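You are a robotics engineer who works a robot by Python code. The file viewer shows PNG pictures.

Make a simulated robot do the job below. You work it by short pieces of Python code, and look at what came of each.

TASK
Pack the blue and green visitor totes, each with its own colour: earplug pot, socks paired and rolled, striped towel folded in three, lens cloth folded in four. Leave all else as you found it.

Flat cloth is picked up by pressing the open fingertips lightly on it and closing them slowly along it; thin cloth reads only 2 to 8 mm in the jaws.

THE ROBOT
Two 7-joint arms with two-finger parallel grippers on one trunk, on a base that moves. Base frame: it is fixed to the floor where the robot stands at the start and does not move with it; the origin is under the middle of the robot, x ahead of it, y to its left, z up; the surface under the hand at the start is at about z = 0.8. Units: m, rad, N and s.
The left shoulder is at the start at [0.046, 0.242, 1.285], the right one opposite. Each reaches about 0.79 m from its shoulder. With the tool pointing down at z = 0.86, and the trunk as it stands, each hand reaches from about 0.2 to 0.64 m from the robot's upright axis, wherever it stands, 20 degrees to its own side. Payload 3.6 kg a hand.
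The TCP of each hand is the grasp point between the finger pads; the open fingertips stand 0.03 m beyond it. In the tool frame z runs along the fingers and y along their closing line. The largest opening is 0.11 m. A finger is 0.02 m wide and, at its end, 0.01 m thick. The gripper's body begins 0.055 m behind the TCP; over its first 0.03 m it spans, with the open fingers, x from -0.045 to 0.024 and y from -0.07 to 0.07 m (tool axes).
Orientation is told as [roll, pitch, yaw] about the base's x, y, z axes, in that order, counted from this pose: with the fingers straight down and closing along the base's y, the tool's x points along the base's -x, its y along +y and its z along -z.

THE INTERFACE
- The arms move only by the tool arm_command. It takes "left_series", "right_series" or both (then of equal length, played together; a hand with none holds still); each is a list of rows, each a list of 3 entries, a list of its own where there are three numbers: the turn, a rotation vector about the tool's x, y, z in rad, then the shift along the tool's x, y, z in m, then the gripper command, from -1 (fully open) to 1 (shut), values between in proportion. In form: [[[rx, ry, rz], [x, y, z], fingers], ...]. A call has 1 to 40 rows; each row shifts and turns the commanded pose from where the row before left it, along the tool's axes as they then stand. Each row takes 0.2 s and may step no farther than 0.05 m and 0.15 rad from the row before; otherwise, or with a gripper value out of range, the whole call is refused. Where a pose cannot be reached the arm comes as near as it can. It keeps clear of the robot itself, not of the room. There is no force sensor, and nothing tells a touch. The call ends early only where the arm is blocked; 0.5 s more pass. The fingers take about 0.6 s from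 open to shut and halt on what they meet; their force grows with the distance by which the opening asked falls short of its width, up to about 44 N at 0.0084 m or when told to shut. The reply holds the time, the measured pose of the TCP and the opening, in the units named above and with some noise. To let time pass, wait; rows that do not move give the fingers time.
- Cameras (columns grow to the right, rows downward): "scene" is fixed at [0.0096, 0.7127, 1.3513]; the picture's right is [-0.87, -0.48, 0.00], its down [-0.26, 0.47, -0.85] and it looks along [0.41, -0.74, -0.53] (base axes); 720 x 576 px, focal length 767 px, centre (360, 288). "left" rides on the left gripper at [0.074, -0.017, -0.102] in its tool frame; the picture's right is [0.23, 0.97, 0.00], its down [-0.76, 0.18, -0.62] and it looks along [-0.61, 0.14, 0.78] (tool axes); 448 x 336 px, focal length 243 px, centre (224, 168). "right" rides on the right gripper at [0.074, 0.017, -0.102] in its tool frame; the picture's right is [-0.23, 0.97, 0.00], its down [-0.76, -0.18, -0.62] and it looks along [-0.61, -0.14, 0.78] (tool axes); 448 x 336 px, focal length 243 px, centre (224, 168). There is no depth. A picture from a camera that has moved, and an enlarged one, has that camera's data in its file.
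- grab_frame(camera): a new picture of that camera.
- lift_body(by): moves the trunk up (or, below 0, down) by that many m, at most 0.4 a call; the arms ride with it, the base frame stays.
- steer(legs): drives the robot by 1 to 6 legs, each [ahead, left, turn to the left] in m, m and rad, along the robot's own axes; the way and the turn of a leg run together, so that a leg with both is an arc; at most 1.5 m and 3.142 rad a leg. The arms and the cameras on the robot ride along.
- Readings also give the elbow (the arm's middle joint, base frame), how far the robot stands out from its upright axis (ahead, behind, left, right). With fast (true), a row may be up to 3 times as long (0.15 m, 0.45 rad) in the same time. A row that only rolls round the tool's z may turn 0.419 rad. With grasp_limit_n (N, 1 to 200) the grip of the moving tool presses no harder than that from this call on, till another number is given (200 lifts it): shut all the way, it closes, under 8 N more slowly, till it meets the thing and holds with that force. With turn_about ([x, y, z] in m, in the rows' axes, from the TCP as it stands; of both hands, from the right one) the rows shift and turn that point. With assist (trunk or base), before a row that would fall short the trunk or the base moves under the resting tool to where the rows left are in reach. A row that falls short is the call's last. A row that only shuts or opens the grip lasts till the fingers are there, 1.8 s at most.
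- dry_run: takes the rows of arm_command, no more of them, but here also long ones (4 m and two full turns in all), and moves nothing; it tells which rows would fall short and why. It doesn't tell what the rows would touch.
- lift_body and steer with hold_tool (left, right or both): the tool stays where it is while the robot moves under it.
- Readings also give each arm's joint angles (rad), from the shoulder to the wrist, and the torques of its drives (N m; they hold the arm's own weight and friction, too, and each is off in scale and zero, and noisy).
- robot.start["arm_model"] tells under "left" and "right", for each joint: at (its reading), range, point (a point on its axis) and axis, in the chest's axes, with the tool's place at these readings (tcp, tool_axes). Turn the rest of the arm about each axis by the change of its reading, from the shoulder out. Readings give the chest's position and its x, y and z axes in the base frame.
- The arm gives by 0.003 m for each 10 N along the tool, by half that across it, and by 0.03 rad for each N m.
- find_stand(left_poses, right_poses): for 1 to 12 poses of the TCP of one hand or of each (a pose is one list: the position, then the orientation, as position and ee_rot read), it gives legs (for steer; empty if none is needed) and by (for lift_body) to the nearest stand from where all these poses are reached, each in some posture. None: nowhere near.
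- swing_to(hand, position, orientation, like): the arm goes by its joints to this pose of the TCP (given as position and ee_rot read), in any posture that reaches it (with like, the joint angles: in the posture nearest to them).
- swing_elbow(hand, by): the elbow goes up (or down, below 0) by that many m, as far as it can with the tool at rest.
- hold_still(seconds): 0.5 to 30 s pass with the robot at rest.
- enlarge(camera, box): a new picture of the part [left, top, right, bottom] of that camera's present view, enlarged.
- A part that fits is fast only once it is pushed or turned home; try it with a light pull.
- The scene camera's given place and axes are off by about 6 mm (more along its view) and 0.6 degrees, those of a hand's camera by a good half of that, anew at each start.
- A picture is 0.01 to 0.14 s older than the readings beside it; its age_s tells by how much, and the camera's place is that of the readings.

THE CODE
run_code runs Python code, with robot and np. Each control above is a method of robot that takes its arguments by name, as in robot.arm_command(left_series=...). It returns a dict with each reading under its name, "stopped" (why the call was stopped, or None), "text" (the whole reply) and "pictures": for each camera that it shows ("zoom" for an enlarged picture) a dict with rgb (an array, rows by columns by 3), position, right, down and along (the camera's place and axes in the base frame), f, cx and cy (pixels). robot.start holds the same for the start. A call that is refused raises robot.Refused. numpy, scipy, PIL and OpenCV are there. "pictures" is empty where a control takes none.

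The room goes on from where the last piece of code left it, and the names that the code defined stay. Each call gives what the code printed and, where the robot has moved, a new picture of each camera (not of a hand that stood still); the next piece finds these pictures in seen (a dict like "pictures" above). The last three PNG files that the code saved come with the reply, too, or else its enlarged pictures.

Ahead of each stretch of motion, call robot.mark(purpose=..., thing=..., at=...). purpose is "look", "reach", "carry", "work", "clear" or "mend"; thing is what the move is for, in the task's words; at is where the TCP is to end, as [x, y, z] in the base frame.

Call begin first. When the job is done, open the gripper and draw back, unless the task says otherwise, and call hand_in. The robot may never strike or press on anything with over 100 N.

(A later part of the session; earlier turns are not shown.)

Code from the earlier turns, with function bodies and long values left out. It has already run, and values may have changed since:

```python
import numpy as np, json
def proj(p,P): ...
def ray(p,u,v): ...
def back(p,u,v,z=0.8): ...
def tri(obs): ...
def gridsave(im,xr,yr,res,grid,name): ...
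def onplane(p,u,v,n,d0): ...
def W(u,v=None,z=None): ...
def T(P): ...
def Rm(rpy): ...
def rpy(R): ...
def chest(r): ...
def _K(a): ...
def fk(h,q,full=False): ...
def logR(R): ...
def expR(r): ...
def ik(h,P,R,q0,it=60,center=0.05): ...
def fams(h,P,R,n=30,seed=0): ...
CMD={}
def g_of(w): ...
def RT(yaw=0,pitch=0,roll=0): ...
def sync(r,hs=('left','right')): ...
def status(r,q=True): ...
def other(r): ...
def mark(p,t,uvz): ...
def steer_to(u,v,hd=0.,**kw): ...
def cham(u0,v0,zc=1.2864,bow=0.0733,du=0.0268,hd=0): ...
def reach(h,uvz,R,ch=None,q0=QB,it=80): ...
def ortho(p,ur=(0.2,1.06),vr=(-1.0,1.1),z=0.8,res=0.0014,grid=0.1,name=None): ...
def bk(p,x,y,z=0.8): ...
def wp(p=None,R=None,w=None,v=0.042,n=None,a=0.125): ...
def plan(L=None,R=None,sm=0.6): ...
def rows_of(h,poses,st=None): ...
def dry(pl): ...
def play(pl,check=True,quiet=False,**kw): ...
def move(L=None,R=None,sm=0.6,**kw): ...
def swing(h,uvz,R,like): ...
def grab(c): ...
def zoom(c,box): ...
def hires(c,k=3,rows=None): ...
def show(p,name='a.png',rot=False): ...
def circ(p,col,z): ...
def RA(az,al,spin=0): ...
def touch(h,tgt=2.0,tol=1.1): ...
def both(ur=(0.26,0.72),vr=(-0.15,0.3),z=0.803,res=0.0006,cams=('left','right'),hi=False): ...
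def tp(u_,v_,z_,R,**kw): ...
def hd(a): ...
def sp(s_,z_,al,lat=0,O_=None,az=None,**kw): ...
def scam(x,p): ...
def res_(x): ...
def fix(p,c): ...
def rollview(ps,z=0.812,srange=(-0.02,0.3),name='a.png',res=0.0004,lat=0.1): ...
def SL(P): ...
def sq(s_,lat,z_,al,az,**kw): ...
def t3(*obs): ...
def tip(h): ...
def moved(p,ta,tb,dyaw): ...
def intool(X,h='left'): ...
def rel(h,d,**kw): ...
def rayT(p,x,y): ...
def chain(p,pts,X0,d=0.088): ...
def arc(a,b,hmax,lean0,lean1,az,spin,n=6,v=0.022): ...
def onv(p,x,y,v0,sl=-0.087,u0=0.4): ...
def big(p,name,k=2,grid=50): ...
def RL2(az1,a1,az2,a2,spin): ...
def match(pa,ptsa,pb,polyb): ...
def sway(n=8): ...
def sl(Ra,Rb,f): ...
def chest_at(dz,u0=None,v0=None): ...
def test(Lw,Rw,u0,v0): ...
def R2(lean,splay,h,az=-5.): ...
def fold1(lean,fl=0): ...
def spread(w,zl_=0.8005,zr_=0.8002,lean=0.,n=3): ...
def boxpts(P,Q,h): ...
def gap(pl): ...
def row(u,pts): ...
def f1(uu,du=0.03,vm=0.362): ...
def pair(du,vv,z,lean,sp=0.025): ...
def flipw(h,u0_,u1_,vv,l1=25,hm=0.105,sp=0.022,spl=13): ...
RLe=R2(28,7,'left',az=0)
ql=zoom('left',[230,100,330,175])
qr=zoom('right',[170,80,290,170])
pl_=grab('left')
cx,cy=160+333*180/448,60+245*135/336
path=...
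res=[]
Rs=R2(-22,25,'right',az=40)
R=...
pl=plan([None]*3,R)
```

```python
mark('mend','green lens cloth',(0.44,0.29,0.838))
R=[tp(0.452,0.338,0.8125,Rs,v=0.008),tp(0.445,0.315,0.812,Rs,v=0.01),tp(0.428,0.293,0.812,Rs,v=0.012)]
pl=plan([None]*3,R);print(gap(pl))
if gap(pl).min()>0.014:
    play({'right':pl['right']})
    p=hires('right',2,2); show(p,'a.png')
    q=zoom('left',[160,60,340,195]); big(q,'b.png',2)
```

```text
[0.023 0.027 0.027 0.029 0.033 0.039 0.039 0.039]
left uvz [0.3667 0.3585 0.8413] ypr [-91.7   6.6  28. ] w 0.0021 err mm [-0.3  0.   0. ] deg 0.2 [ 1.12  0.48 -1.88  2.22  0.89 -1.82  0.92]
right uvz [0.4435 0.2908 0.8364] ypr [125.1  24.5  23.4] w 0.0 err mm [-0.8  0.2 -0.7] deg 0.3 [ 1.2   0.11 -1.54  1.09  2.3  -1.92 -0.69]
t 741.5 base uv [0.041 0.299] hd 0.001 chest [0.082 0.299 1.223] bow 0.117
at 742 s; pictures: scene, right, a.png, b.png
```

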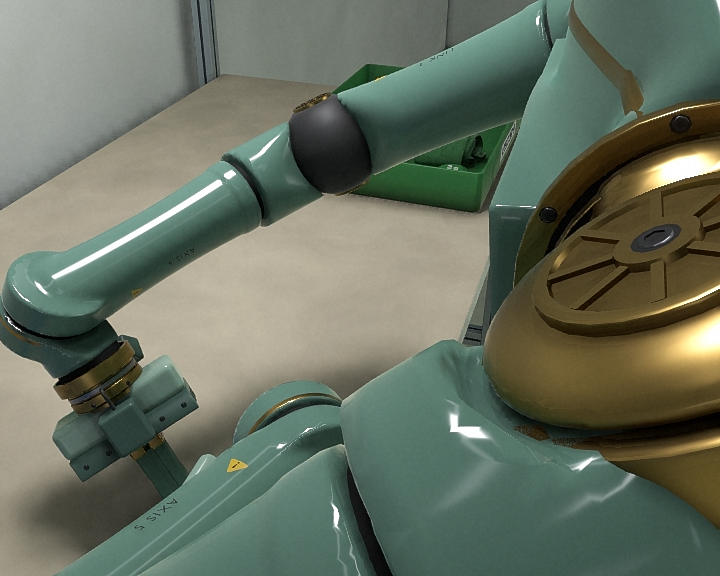

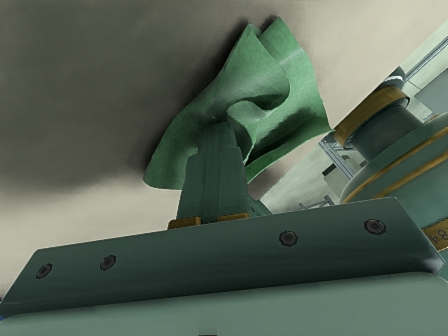

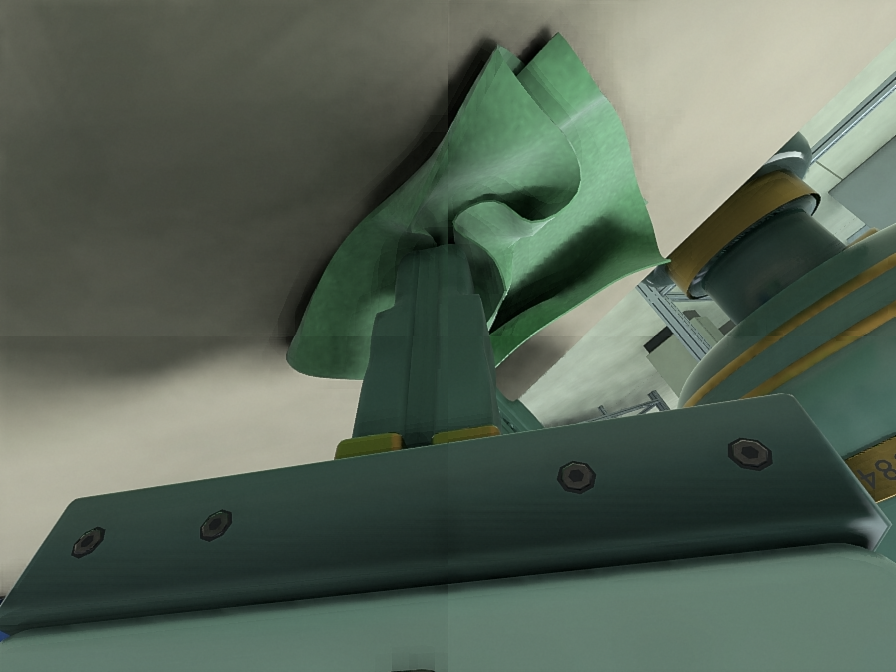

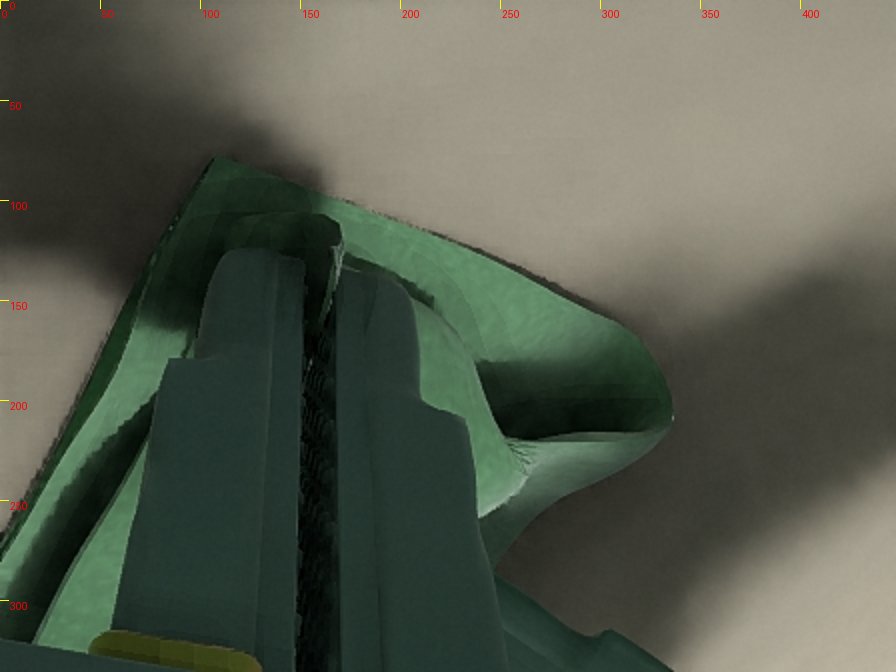

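```python
q=zoom('right',[180,60,300,190]); big(q,'a.png',2)
ortho(hires('right',2,2),(0.28,0.52),(0.17,0.42),z=0.808,res=0.0003,grid=0.02,name='b.png')
p=hires('left',2,2); show(p,'c.png')
```

```text
at 742 s; pictures: a.png, b.png, c.png
```

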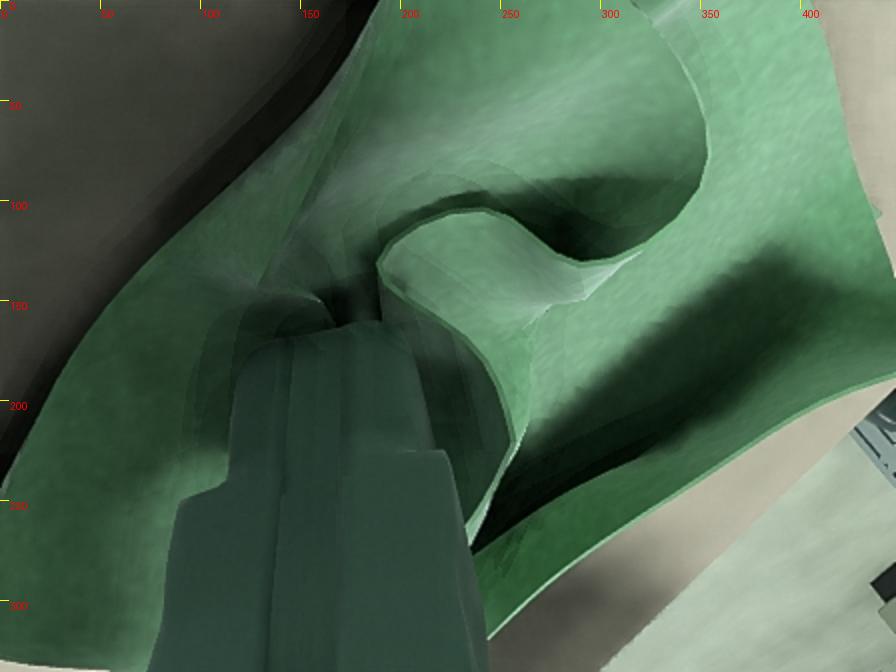

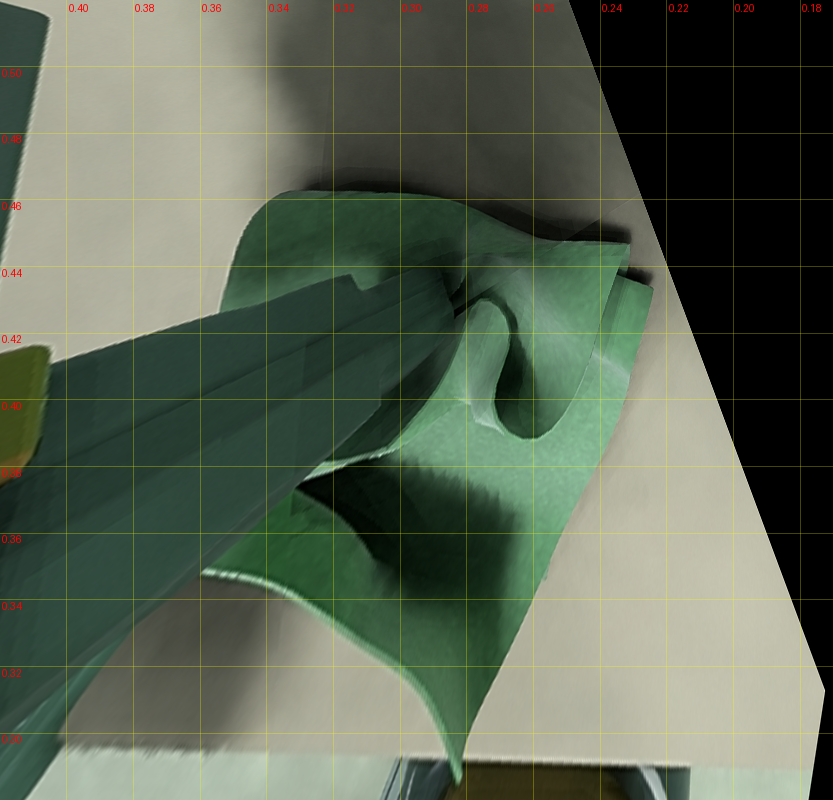

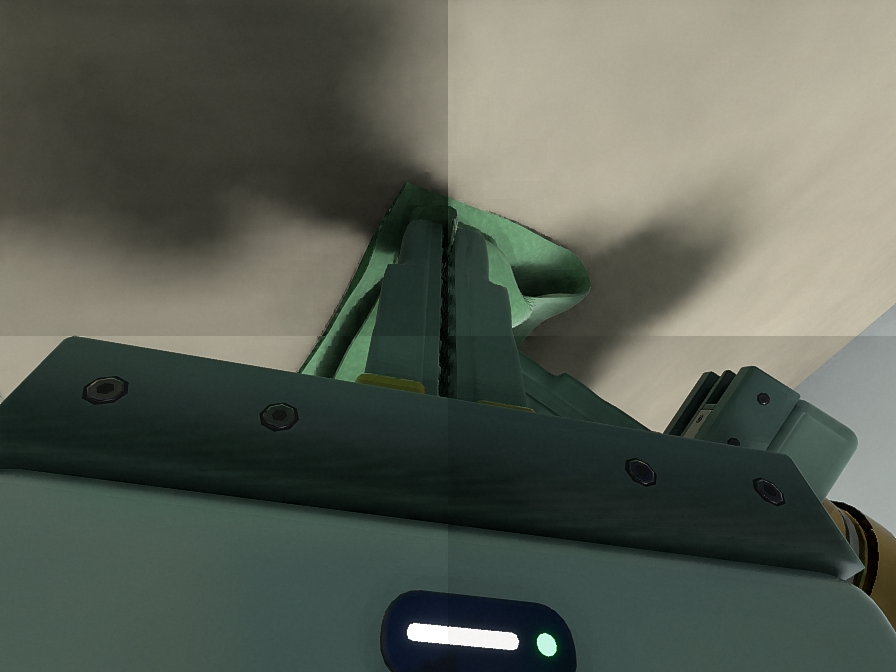

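```python
mark('mend','green lens cloth',(0.365,0.262,0.84))
L=[tp(0.382,0.355,0.8045,RLe,v=0.007),None,None,None]
R=[tp(0.427,0.292,0.8145,Rs,v=0.007),tp(0.405,0.277,0.8165,Rs,v=0.01),tp(0.375,0.268,0.8155,Rs,v=0.012),tp(0.35,0.265,0.8145,Rs,v=0.012)]
pl=plan(L,R);print(gap(pl))
if gap(pl).min()>0.012:
    play(pl)
    p=hires('right',2,2); show(p,'a.png')
    p=hires('left',2,2); show(p,'b.png')
```

```text
[0.038 0.036 0.036 0.037 0.033 0.029 0.028 0.028 0.02  0.013 0.011]
at 742 s; pictures: none, as the robot has not moved
```

```python
Rs2=R2(-20,29,'right',az=40)
R=[tp(0.427,0.292,0.8145,Rs,v=0.007),tp(0.405,0.277,0.8165,Rs,v=0.01),tp(0.375,0.265,0.816,Rs2,v=0.012),tp(0.35,0.259,0.815,Rs2,v=0.012)]
pl=plan(L,R);print(gap(pl))
if gap(pl).min()>0.012:
    play(pl)
    p=hires('right',2,2); show(p,'a.png')
    p=hires('left',2,2); show(p,'b.png')
```

```text
[0.038 0.036 0.036 0.037 0.033 0.031 0.033 0.033 0.027 0.023 0.023]
left uvz [0.3681 0.3583 0.8355] ypr [-91.7   6.6  28.4] w 0.0021 err mm [ 0.1 -0.3  4.7] deg 0.3 [ 1.11  0.47 -1.89  2.2   0.87 -1.81  0.91]
right uvz [0.3654 0.2541 0.8384] ypr [124.7  28.2  21.5] w 0.0 err mm [-1.2 -0.3 -1.1] deg 0.4 [ 1.11  0.38 -1.53  1.58  2.19 -1.77 -0.57]
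t 744.2 base uv [0.041 0.299] hd 0.001 chest [0.082 0.299 1.223] bow 0.117
at 744 s; pictures: scene, right, left, a.png, b.png
```

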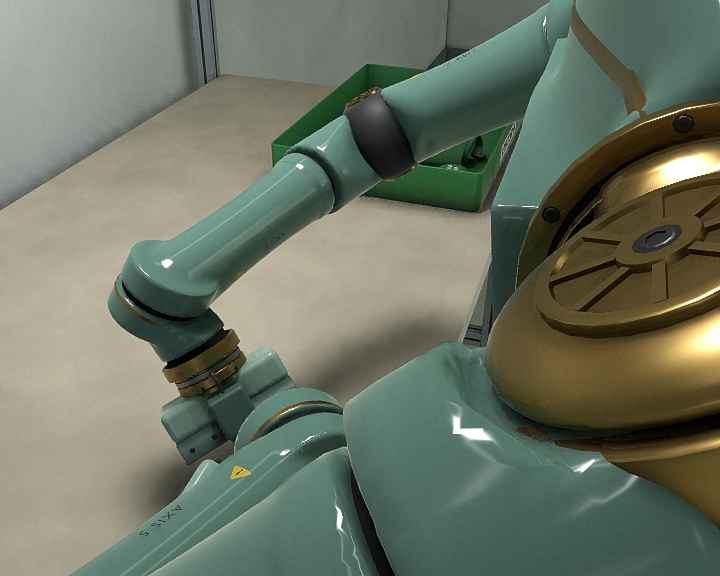

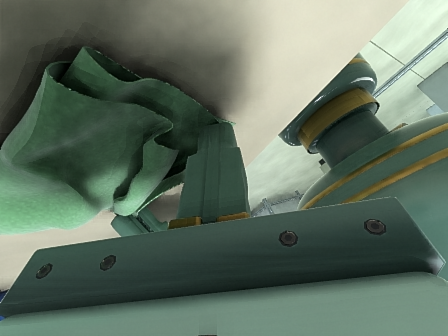

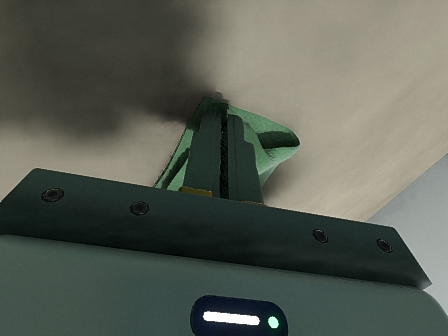

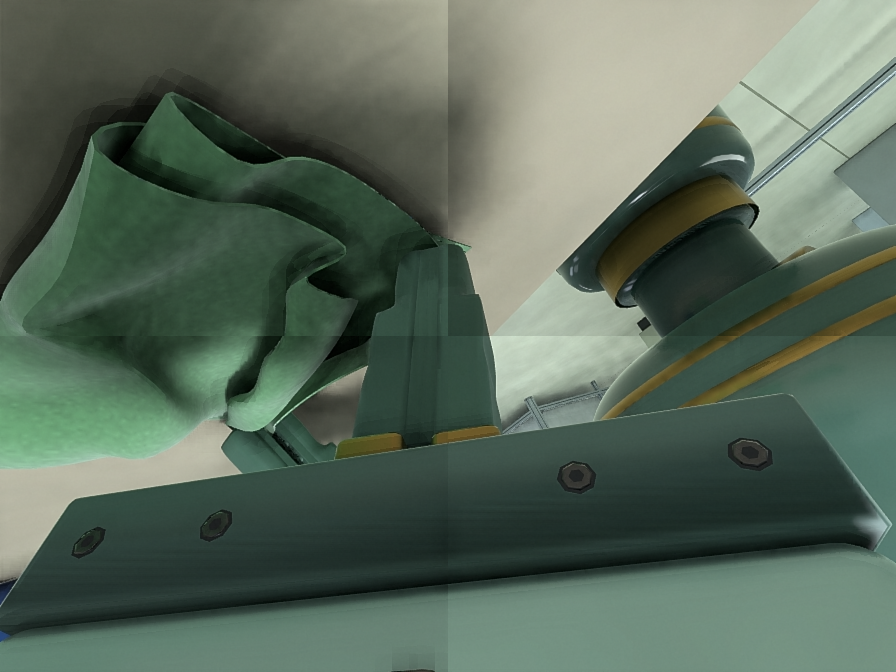

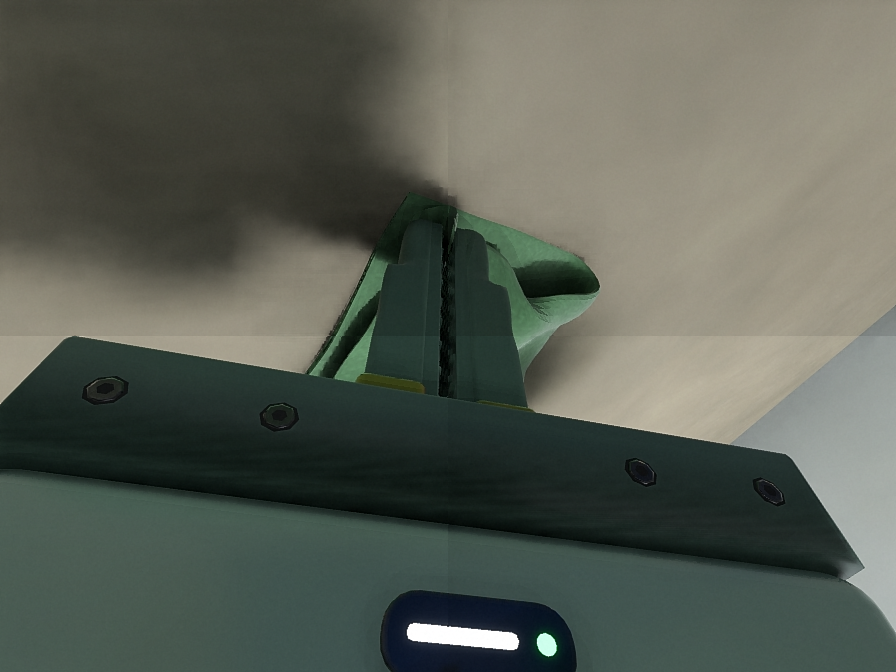

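```python
mark('mend','green lens cloth',(0.39,0.235,0.91))
Rv=R2(0,14,'right',az=0)
R=[tp(0.345,0.25,0.84,Rs2,v=0.02),tp(0.36,0.24,0.875,sl(Rs2,Rv,0.55),w=0.02),tp(0.39,0.243,0.885,Rv,w=0.03)]
pl=plan([None]*3,R);print(gap(pl))
if gap(pl).min()>0.012:
    play({'right':pl['right']})
    pr=hires('right',3,2); show(pr,'a.png')
    ortho(pr,(0.30,0.52),(0.19,0.41),z=0.808,res=0.00025,grid=0.02,name='b.png')
```

```text
[0.025 0.02  0.023 0.035 0.041 0.049 0.055 0.055 0.051 0.048]
left uvz [0.3682 0.3581 0.8355] ypr [-91.7   6.6  28.4] w 0.0021 err mm [ 0.2 -0.4  4.7] deg 0.3 [ 1.11  0.47 -1.89  2.2   0.87 -1.81  0.91]
right uvz [0.3887 0.2359 0.9134] ypr [90.  14.1 -0.2] w 0.0299 err mm [-1.3  0.2 -0.7] deg 0.3 [ 1.27  0.61 -1.56  2.14  1.63 -1.57  0.43]
t 746.8 base uv [0.041 0.299] hd 0.001 chest [0.082 0.299 1.223] bow 0.117
at 747 s; pictures: scene, right, a.png, b.png
```

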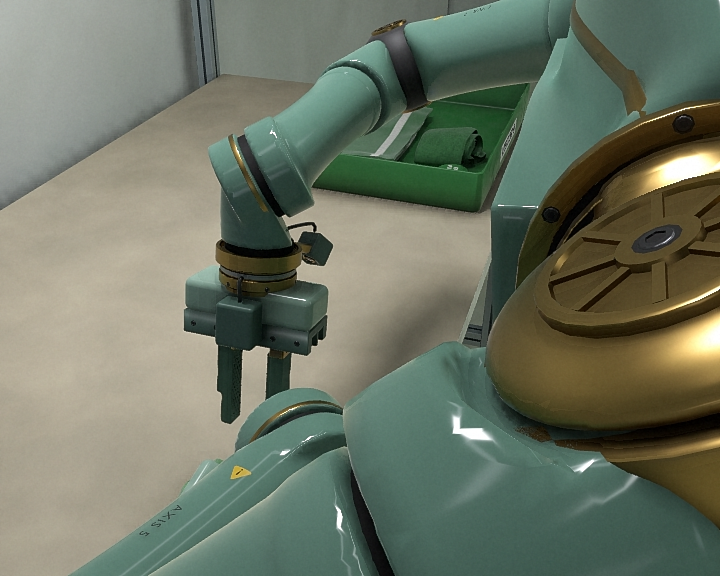

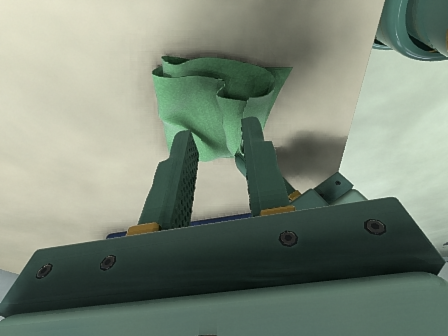

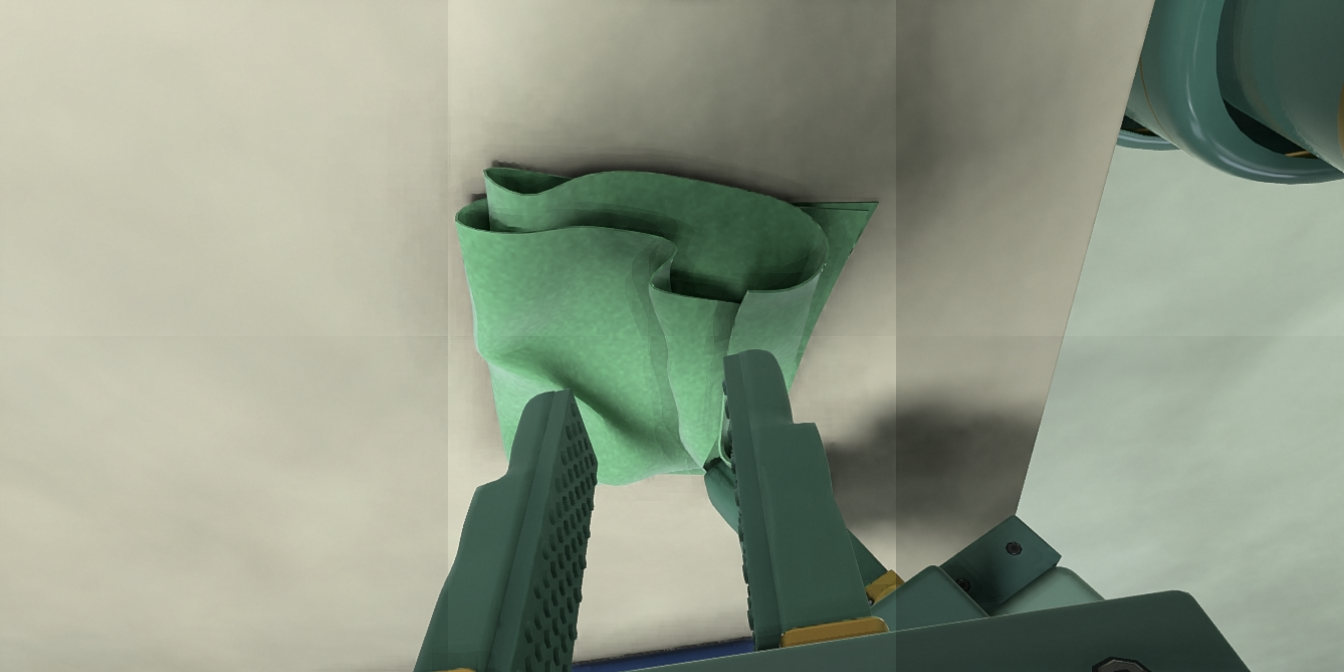

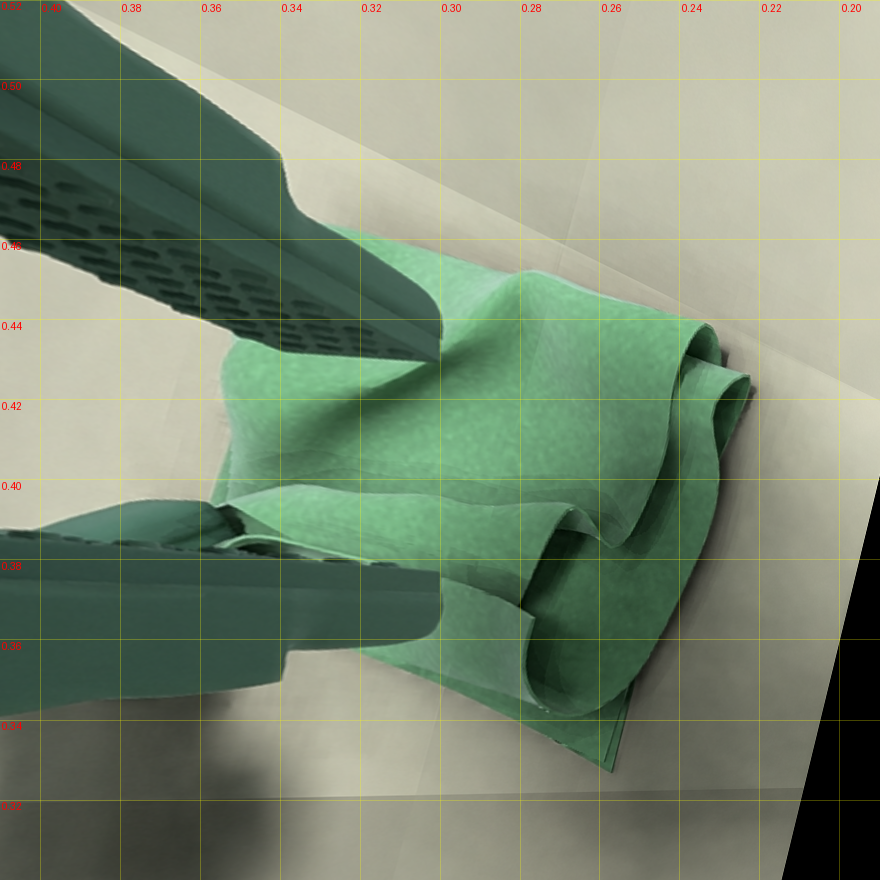

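```python
Rp=R2(-15,22,'right',az=0)
R=[tp(0.428,0.265,0.855,Rp,w=0.0,v=0.03),tp(0.432,0.272,0.825,Rp,v=0.02),tp(0.432,0.272,0.8065,Rp,v=0.008),None,None]
for az,ln,sp in ((-28,38,7),(-28,34,10),(-32,30,10)):
    RLn=R2(ln,sp,'left',az=az)
    L=[None,None,None,tp(0.381,0.355,0.816,RLe,v=0.008),tp(0.376,0.353,0.816,RLn,a=0.09)]
    pl=plan(L,R);print(az,ln,sp,gap(pl).min(),dry(pl)[:200])
```

```text
-28 38 7 0.035 every row is in reach
-28 34 10 0.035 every row is in reach
-32 30 10 0.034 every row is in reach
at 747 s; pictures: scene
```

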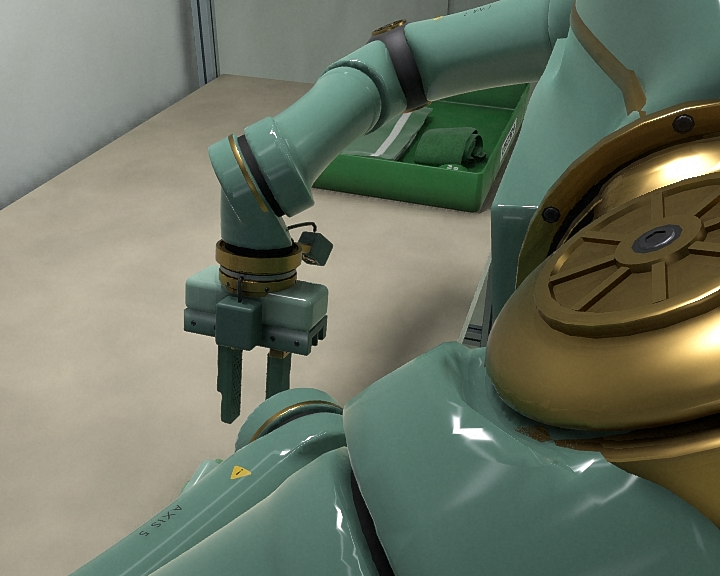

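```python
RLn=R2(38,5,'left',az=-32)
L=[None,None,None,tp(0.381,0.355,0.816,RLe,v=0.008),tp(0.374,0.354,0.816,RLn,a=0.09)]
pl=plan(L,R)
pts=np.concatenate([np.array([T(x) for x in boxpts(p[0],p[1],'left')]) for p in pl['left'][-3:]])
m=pts[:,1]>0.50
print('min z near tote',pts[m,2].min() if m.any() else None,'max v',pts[:,1].max(),'min z body',np.sort(pts[:,2])[[0,30,60,70]],gap(pl).min())
if (not m.any() or pts[m,2].min()>0.882) and gap(pl).min()>0.012:
    mark('mend','green lens cloth',(0.36,0.366,0.84))
    play(pl)
    p=hires('right',2,2); show(p,'a.png')
    p=hires('left',2,2); show(p,'b.png')
```

```text
min z near tote 0.8829364675197139 max v 0.5150154148421032 min z body [0.7967 0.8163 0.8377 0.8453] 0.034
left uvz [0.3593 0.3662 0.8395] ypr [-123.7    4.9   38. ] w 0.0021 err mm [-0.3  0.4 -0. ] deg 0.3 [ 1.27  0.61 -2.15  2.28  0.4  -1.31  0.43]
right uvz [0.4388 0.2616 0.8338] ypr [87.1 21.9 15.7] w 0.0 err mm [-0.8  0.7  0.5] deg 0.2 [ 1.1   0.46 -1.47  1.59  1.87 -1.42 -0.14]
t 750.3 base uv [0.041 0.299] hd 0.001 chest [0.081 0.299 1.224] bow 0.116
at 750 s; pictures: scene, right, left, a.png, b.png
```

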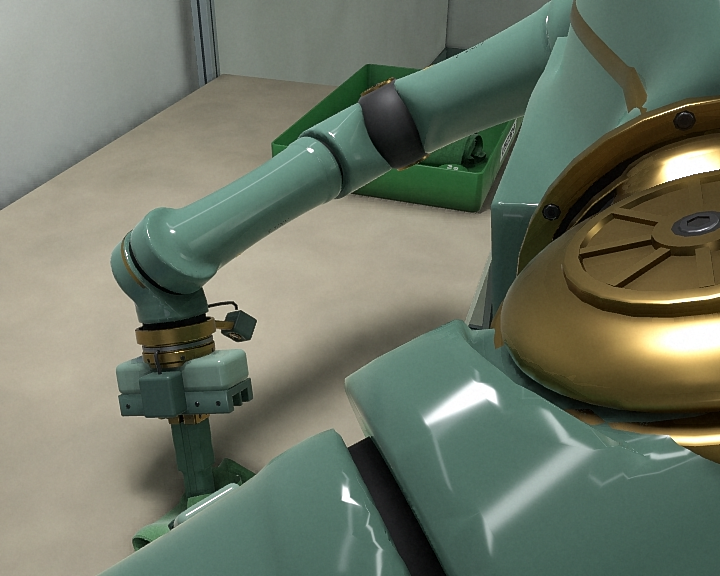

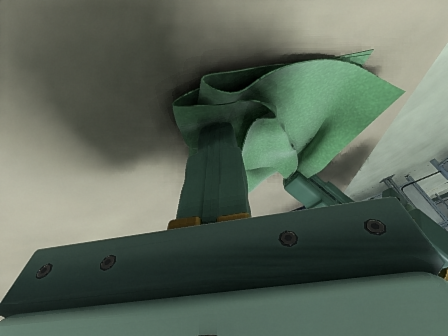

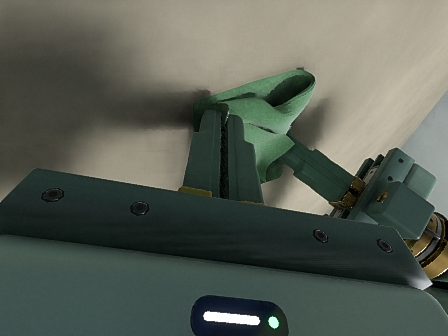

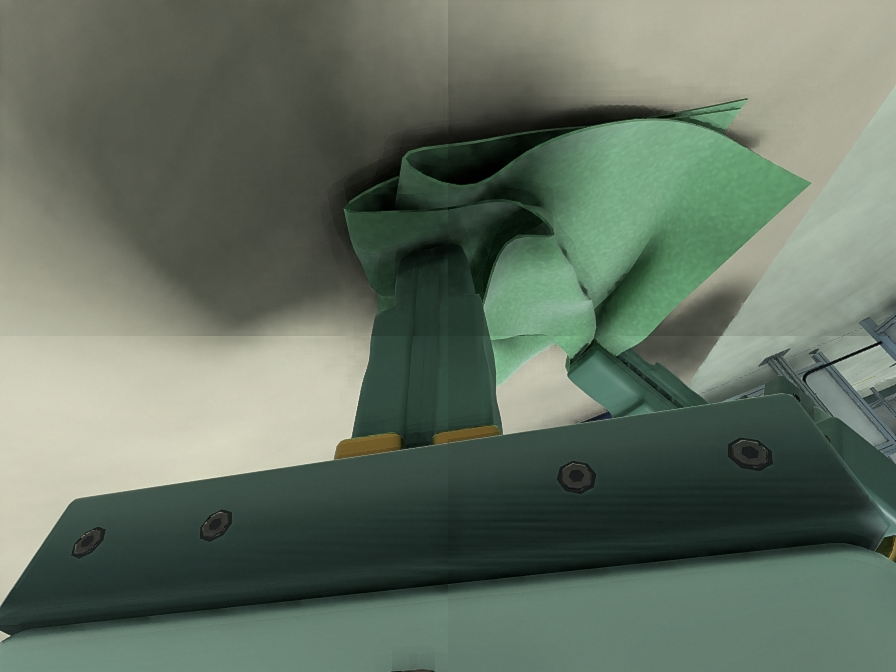

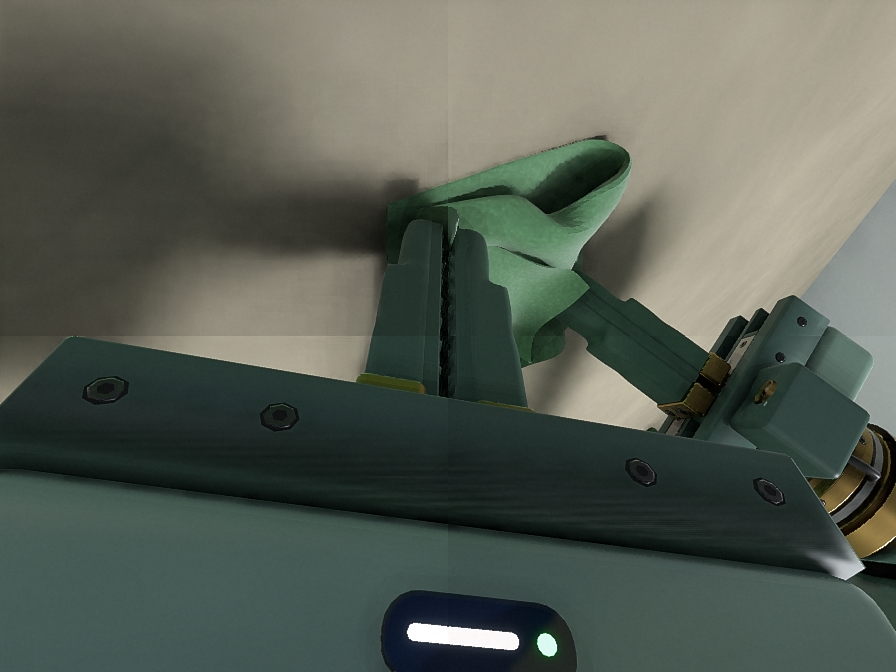

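```python
qr=zoom('right',[210,80,330,200]); big(qr,'a.png',2)
ql=zoom('left',[230,100,330,190]); big(ql,'b.png',2)
qs=zoom('scene',[120,440,280,568]); show(qs,'c.png')
```

```text
at 750 s; pictures: a.png, b.png, c.png
```

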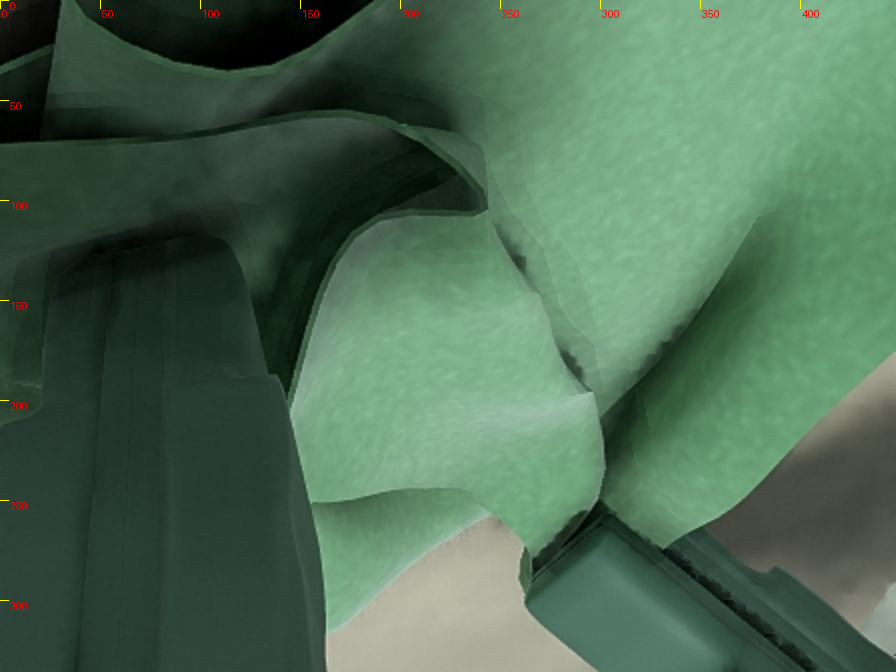

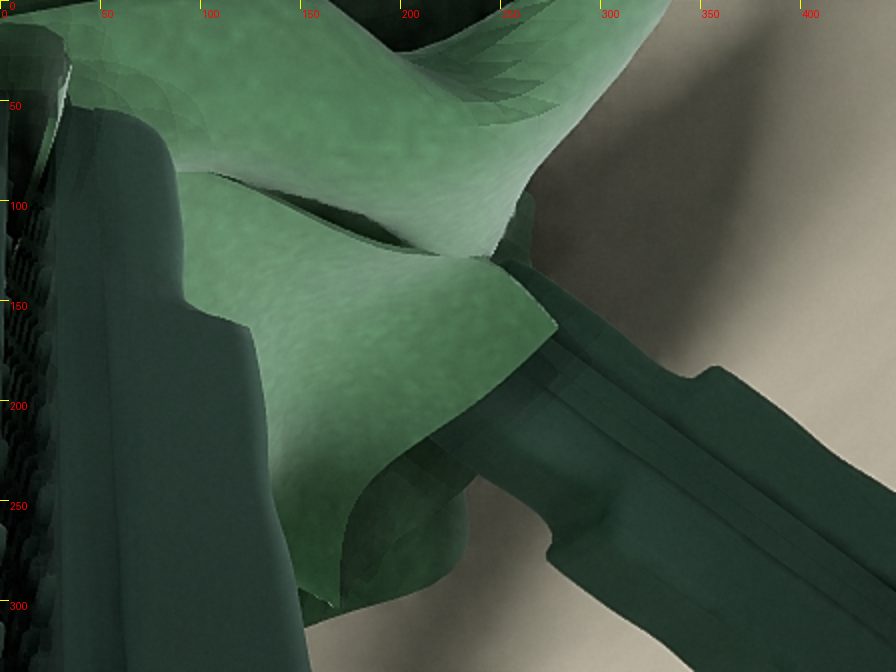

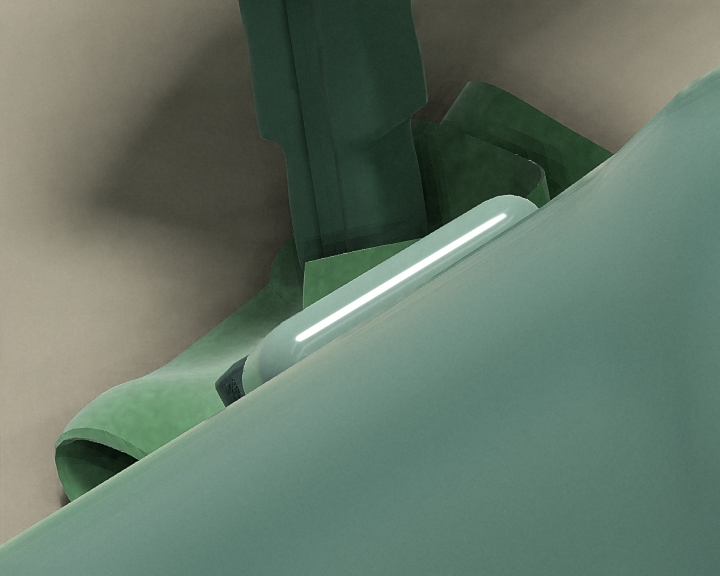

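```python
print('corner',t3((ql,279,164),(qs,305,262)))
print('hinge end on open edge',t3((ql,169,303),(qr,243,105)))
pr=grab('right')
for z in (0.81,0.82,0.83): print(z,'inner corner',bk(pr,405,91.5,z))
print('lower open corner',bk(pr,373.5,49.5,0.801))
pl_=grab('left');print('lower closed corner',bk(pl_,194,103.5,0.801),'loop',bk(pl_,303,69,0.801),bk(pl_,315,80,0.81))
```

```text
corner (array([0.4297, 0.2892, 0.8272]), [[8.9, -5.8], [11.9, 1.6]])
hinge end on open edge (array([0.3978, 0.2536, 0.8233]), [[7.9, -9.5], [16.4, -7.8]])
0.81 inner corner [0.2937 0.2979 0.81  ]
0.82 inner corner [0.3101 0.2817 0.82  ]
0.83 inner corner [0.3265 0.2656 0.83  ]
lower open corner [0.3291 0.2562 0.801 ]
lower closed corner [0.3662 0.3696 0.801 ] loop [0.4567 0.3345 0.801 ] [0.4615 0.3259 0.81  ]
at 750 s; pictures: none, as the robot has not moved
```

```python
RLm=R2(36,5,'left',az=-25)
Rq=R2(-20,20,'right',az=0)
L=[tp(0.378,0.352,0.8075,RLm,v=0.006),None,None,None,None]
R=[tp(0.432,0.274,0.8105,Rp,v=0.006),tp(0.421,0.283,0.8115,Rq,v=0.008),tp(0.385,0.284,0.8115,Rq,v=0.011),tp(0.345,0.277,0.8105,Rq,v=0.011),tp(0.325,0.272,0.8105,Rq,v=0.011)]
pl=plan(L,R);print(gap(pl))
if gap(pl).min()>0.012:
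    mark('mend','green lens cloth',(0.335,0.262,0.838))
    play(pl)
    p=hires('right',2,2); show(p,'a.png')
    p=hires('left',2,2); show(p,'b.png')
```

```text
[0.052 0.044 0.037 0.031 0.026 0.024 0.027 0.026 0.025 0.028 0.027 0.031 0.029 0.029]
left uvz [0.3622 0.3617 0.8347] ypr [-116.5    4.6   36.1] w 0.0021 err mm [-0.9 -0.   3. ] deg 0.1 [ 1.21  0.56 -2.08  2.26  0.51 -1.46  0.53]
right uvz [0.3338 0.2625 0.8357] ypr [86.3 19.6 20.7] w 0.0 err mm [-1.3  0.5 -1.2] deg 0.2 [ 1.05  0.54 -1.57  1.91  1.77 -1.4   0.13]
t 753.5 base uv [0.041 0.299] hd 0.001 chest [0.081 0.299 1.224] bow 0.116
at 754 s; pictures: scene, right, left, a.png, b.png
```

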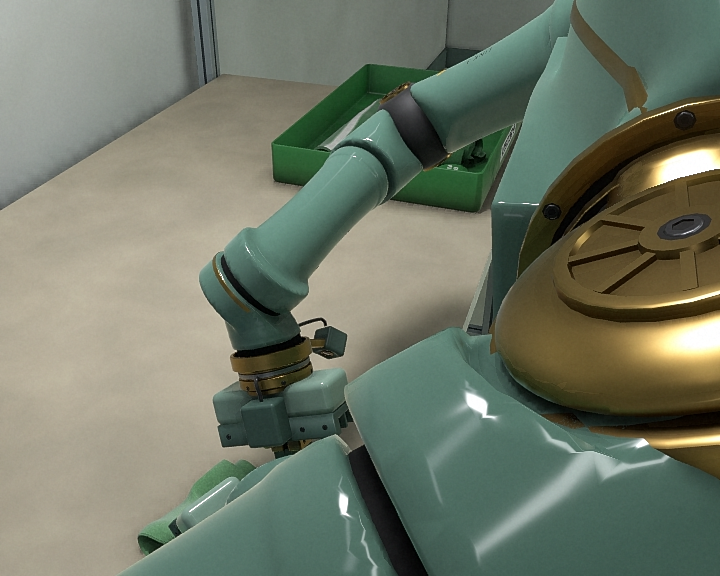

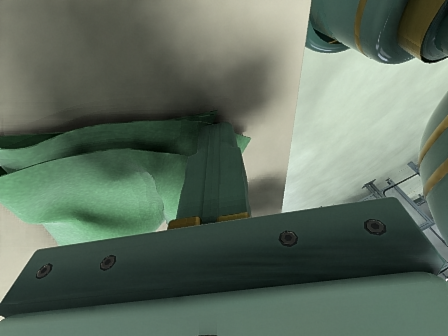

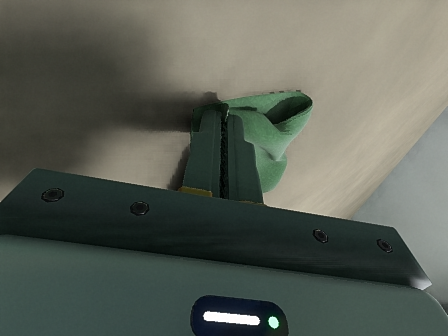

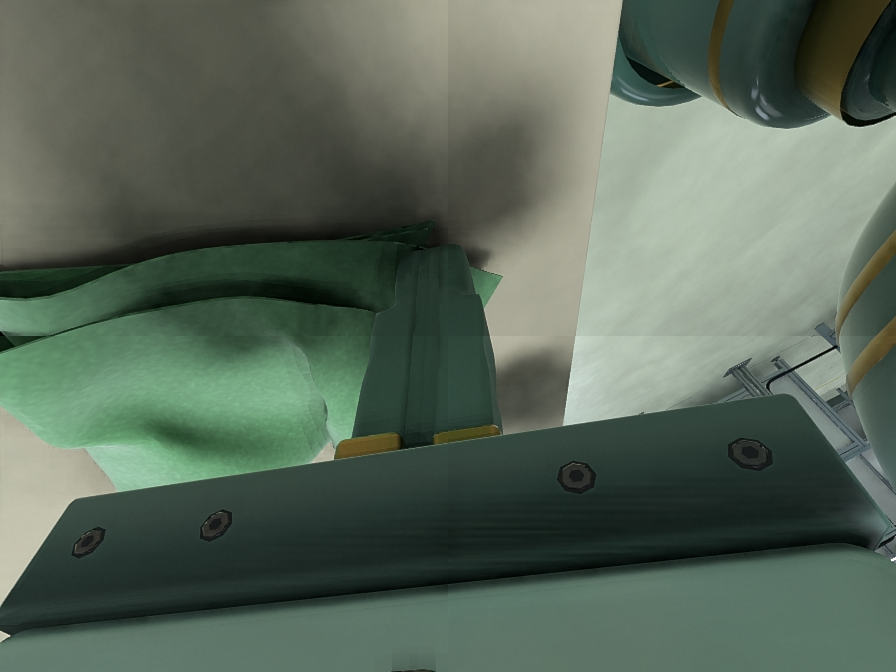

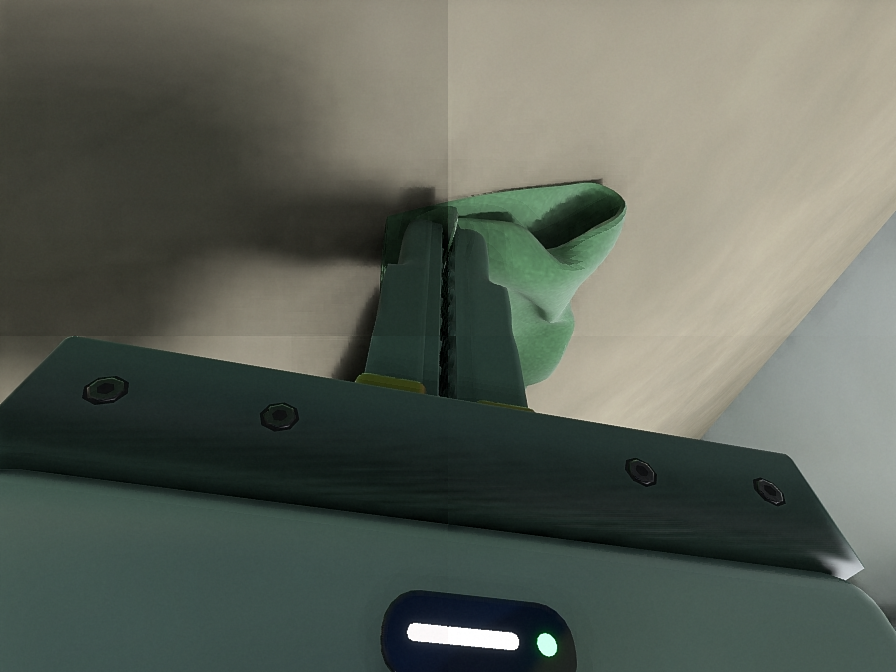

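```python
mark('clear','green lens cloth',(0.39,0.36,0.93))
L=[tp(0.377,0.352,0.8155,RLm,v=0.008),wp(w=0.014,n=3),wp(n=1),tp(0.356,0.362,0.826,RLm,v=0.012),tp(0.35,0.365,0.86,R2(26,6,'left',az=-22),v=0.025),tp(0.40,0.36,0.90,R2(2,10,'left',az=-18),w=0.03)]
R=[None,None,None,None,tp(0.322,0.262,0.84,Rq,v=0.02),tp(0.375,0.235,0.89,R2(0,13,'right',az=-12),w=0.036)]
pl=plan(L,R);print(gap(pl))
if gap(pl).min()>0.012:
    play(pl)
    pr=hires('right',3,2); show(pr,'a.png')
    ortho(pr,(0.28,0.52),(0.19,0.41),z=0.806,res=0.0003,grid=0.02,name='b.png')
    pl_=hires('left',3,2); show(pl_,'c.png')
```

```text
[0.029 0.028 0.028 0.028 0.028 0.029 0.035 0.04  0.043 0.044 0.046 0.049 0.049 0.051]
left uvz [0.4007 0.3653 0.9293] ypr [-108.1   10.2    1.8] w 0.0304 err mm [ 0.1  0.  -0.2] deg 0.3 [ 1.6   0.55 -1.84  2.1   1.75 -1.37  0.08]
right uvz [0.3724 0.228  0.918 ] ypr [77.8 13.1 -0.2] w 0.0359 err mm [-1.2 -0.4 -1.2] deg 0.3 [ 1.3   0.63 -1.61  2.24  1.57 -1.6   0.75]
t 757.0 base uv [0.041 0.299] hd 0.001 chest [0.082 0.299 1.224] bow 0.117
at 757 s; pictures: scene, right, left, a.png, b.png, c.png
```

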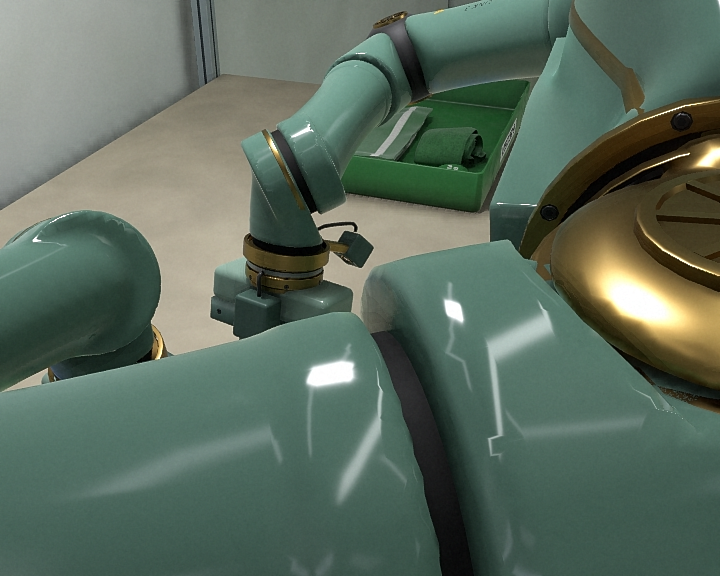

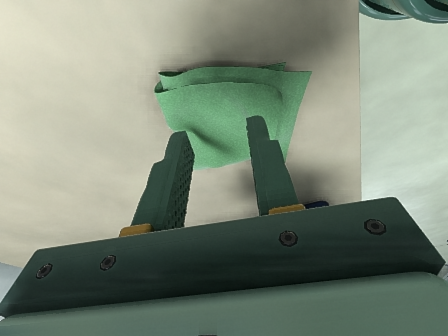

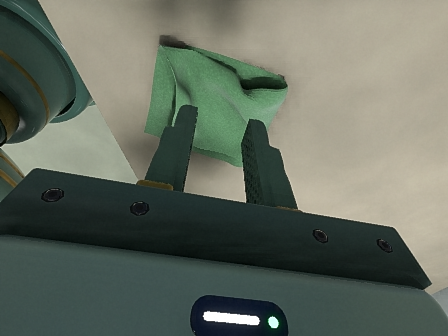

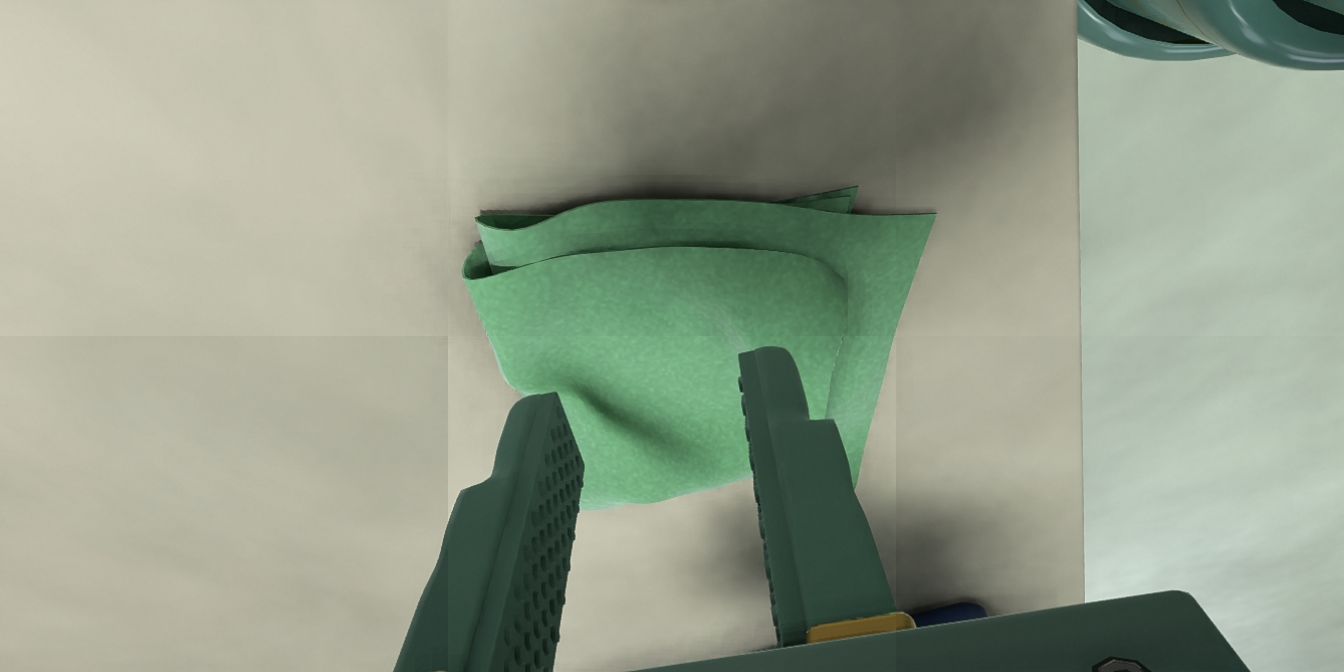

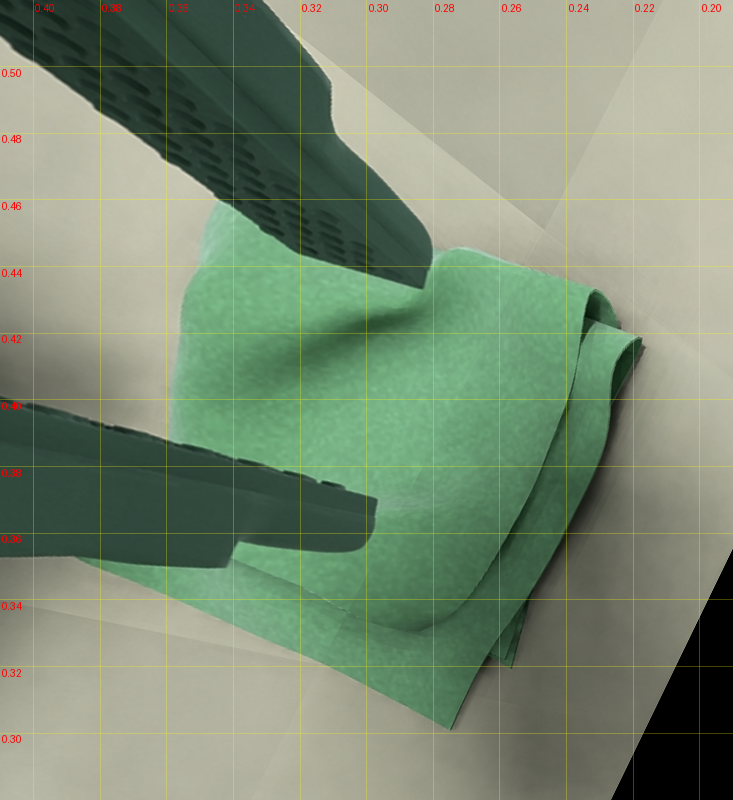

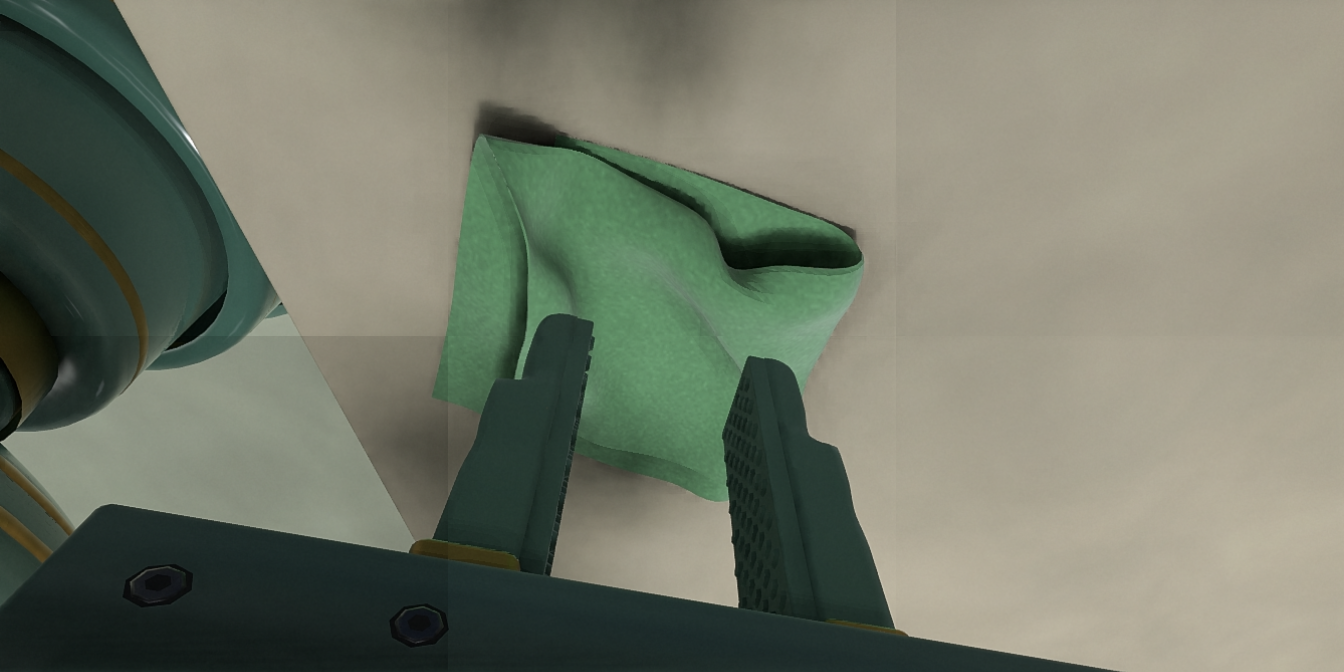

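```python
q=zoom('right',[235,55,315,135]); big(q,'a.png',2)
q=zoom('left',[130,35,230,155]); big(q,'b.png',2)
ortho(pl_,(0.28,0.52),(0.19,0.41),z=0.806,res=0.0003,grid=0.02,name='c.png')
```

```text
at 757 s; pictures: a.png, b.png, c.png
```

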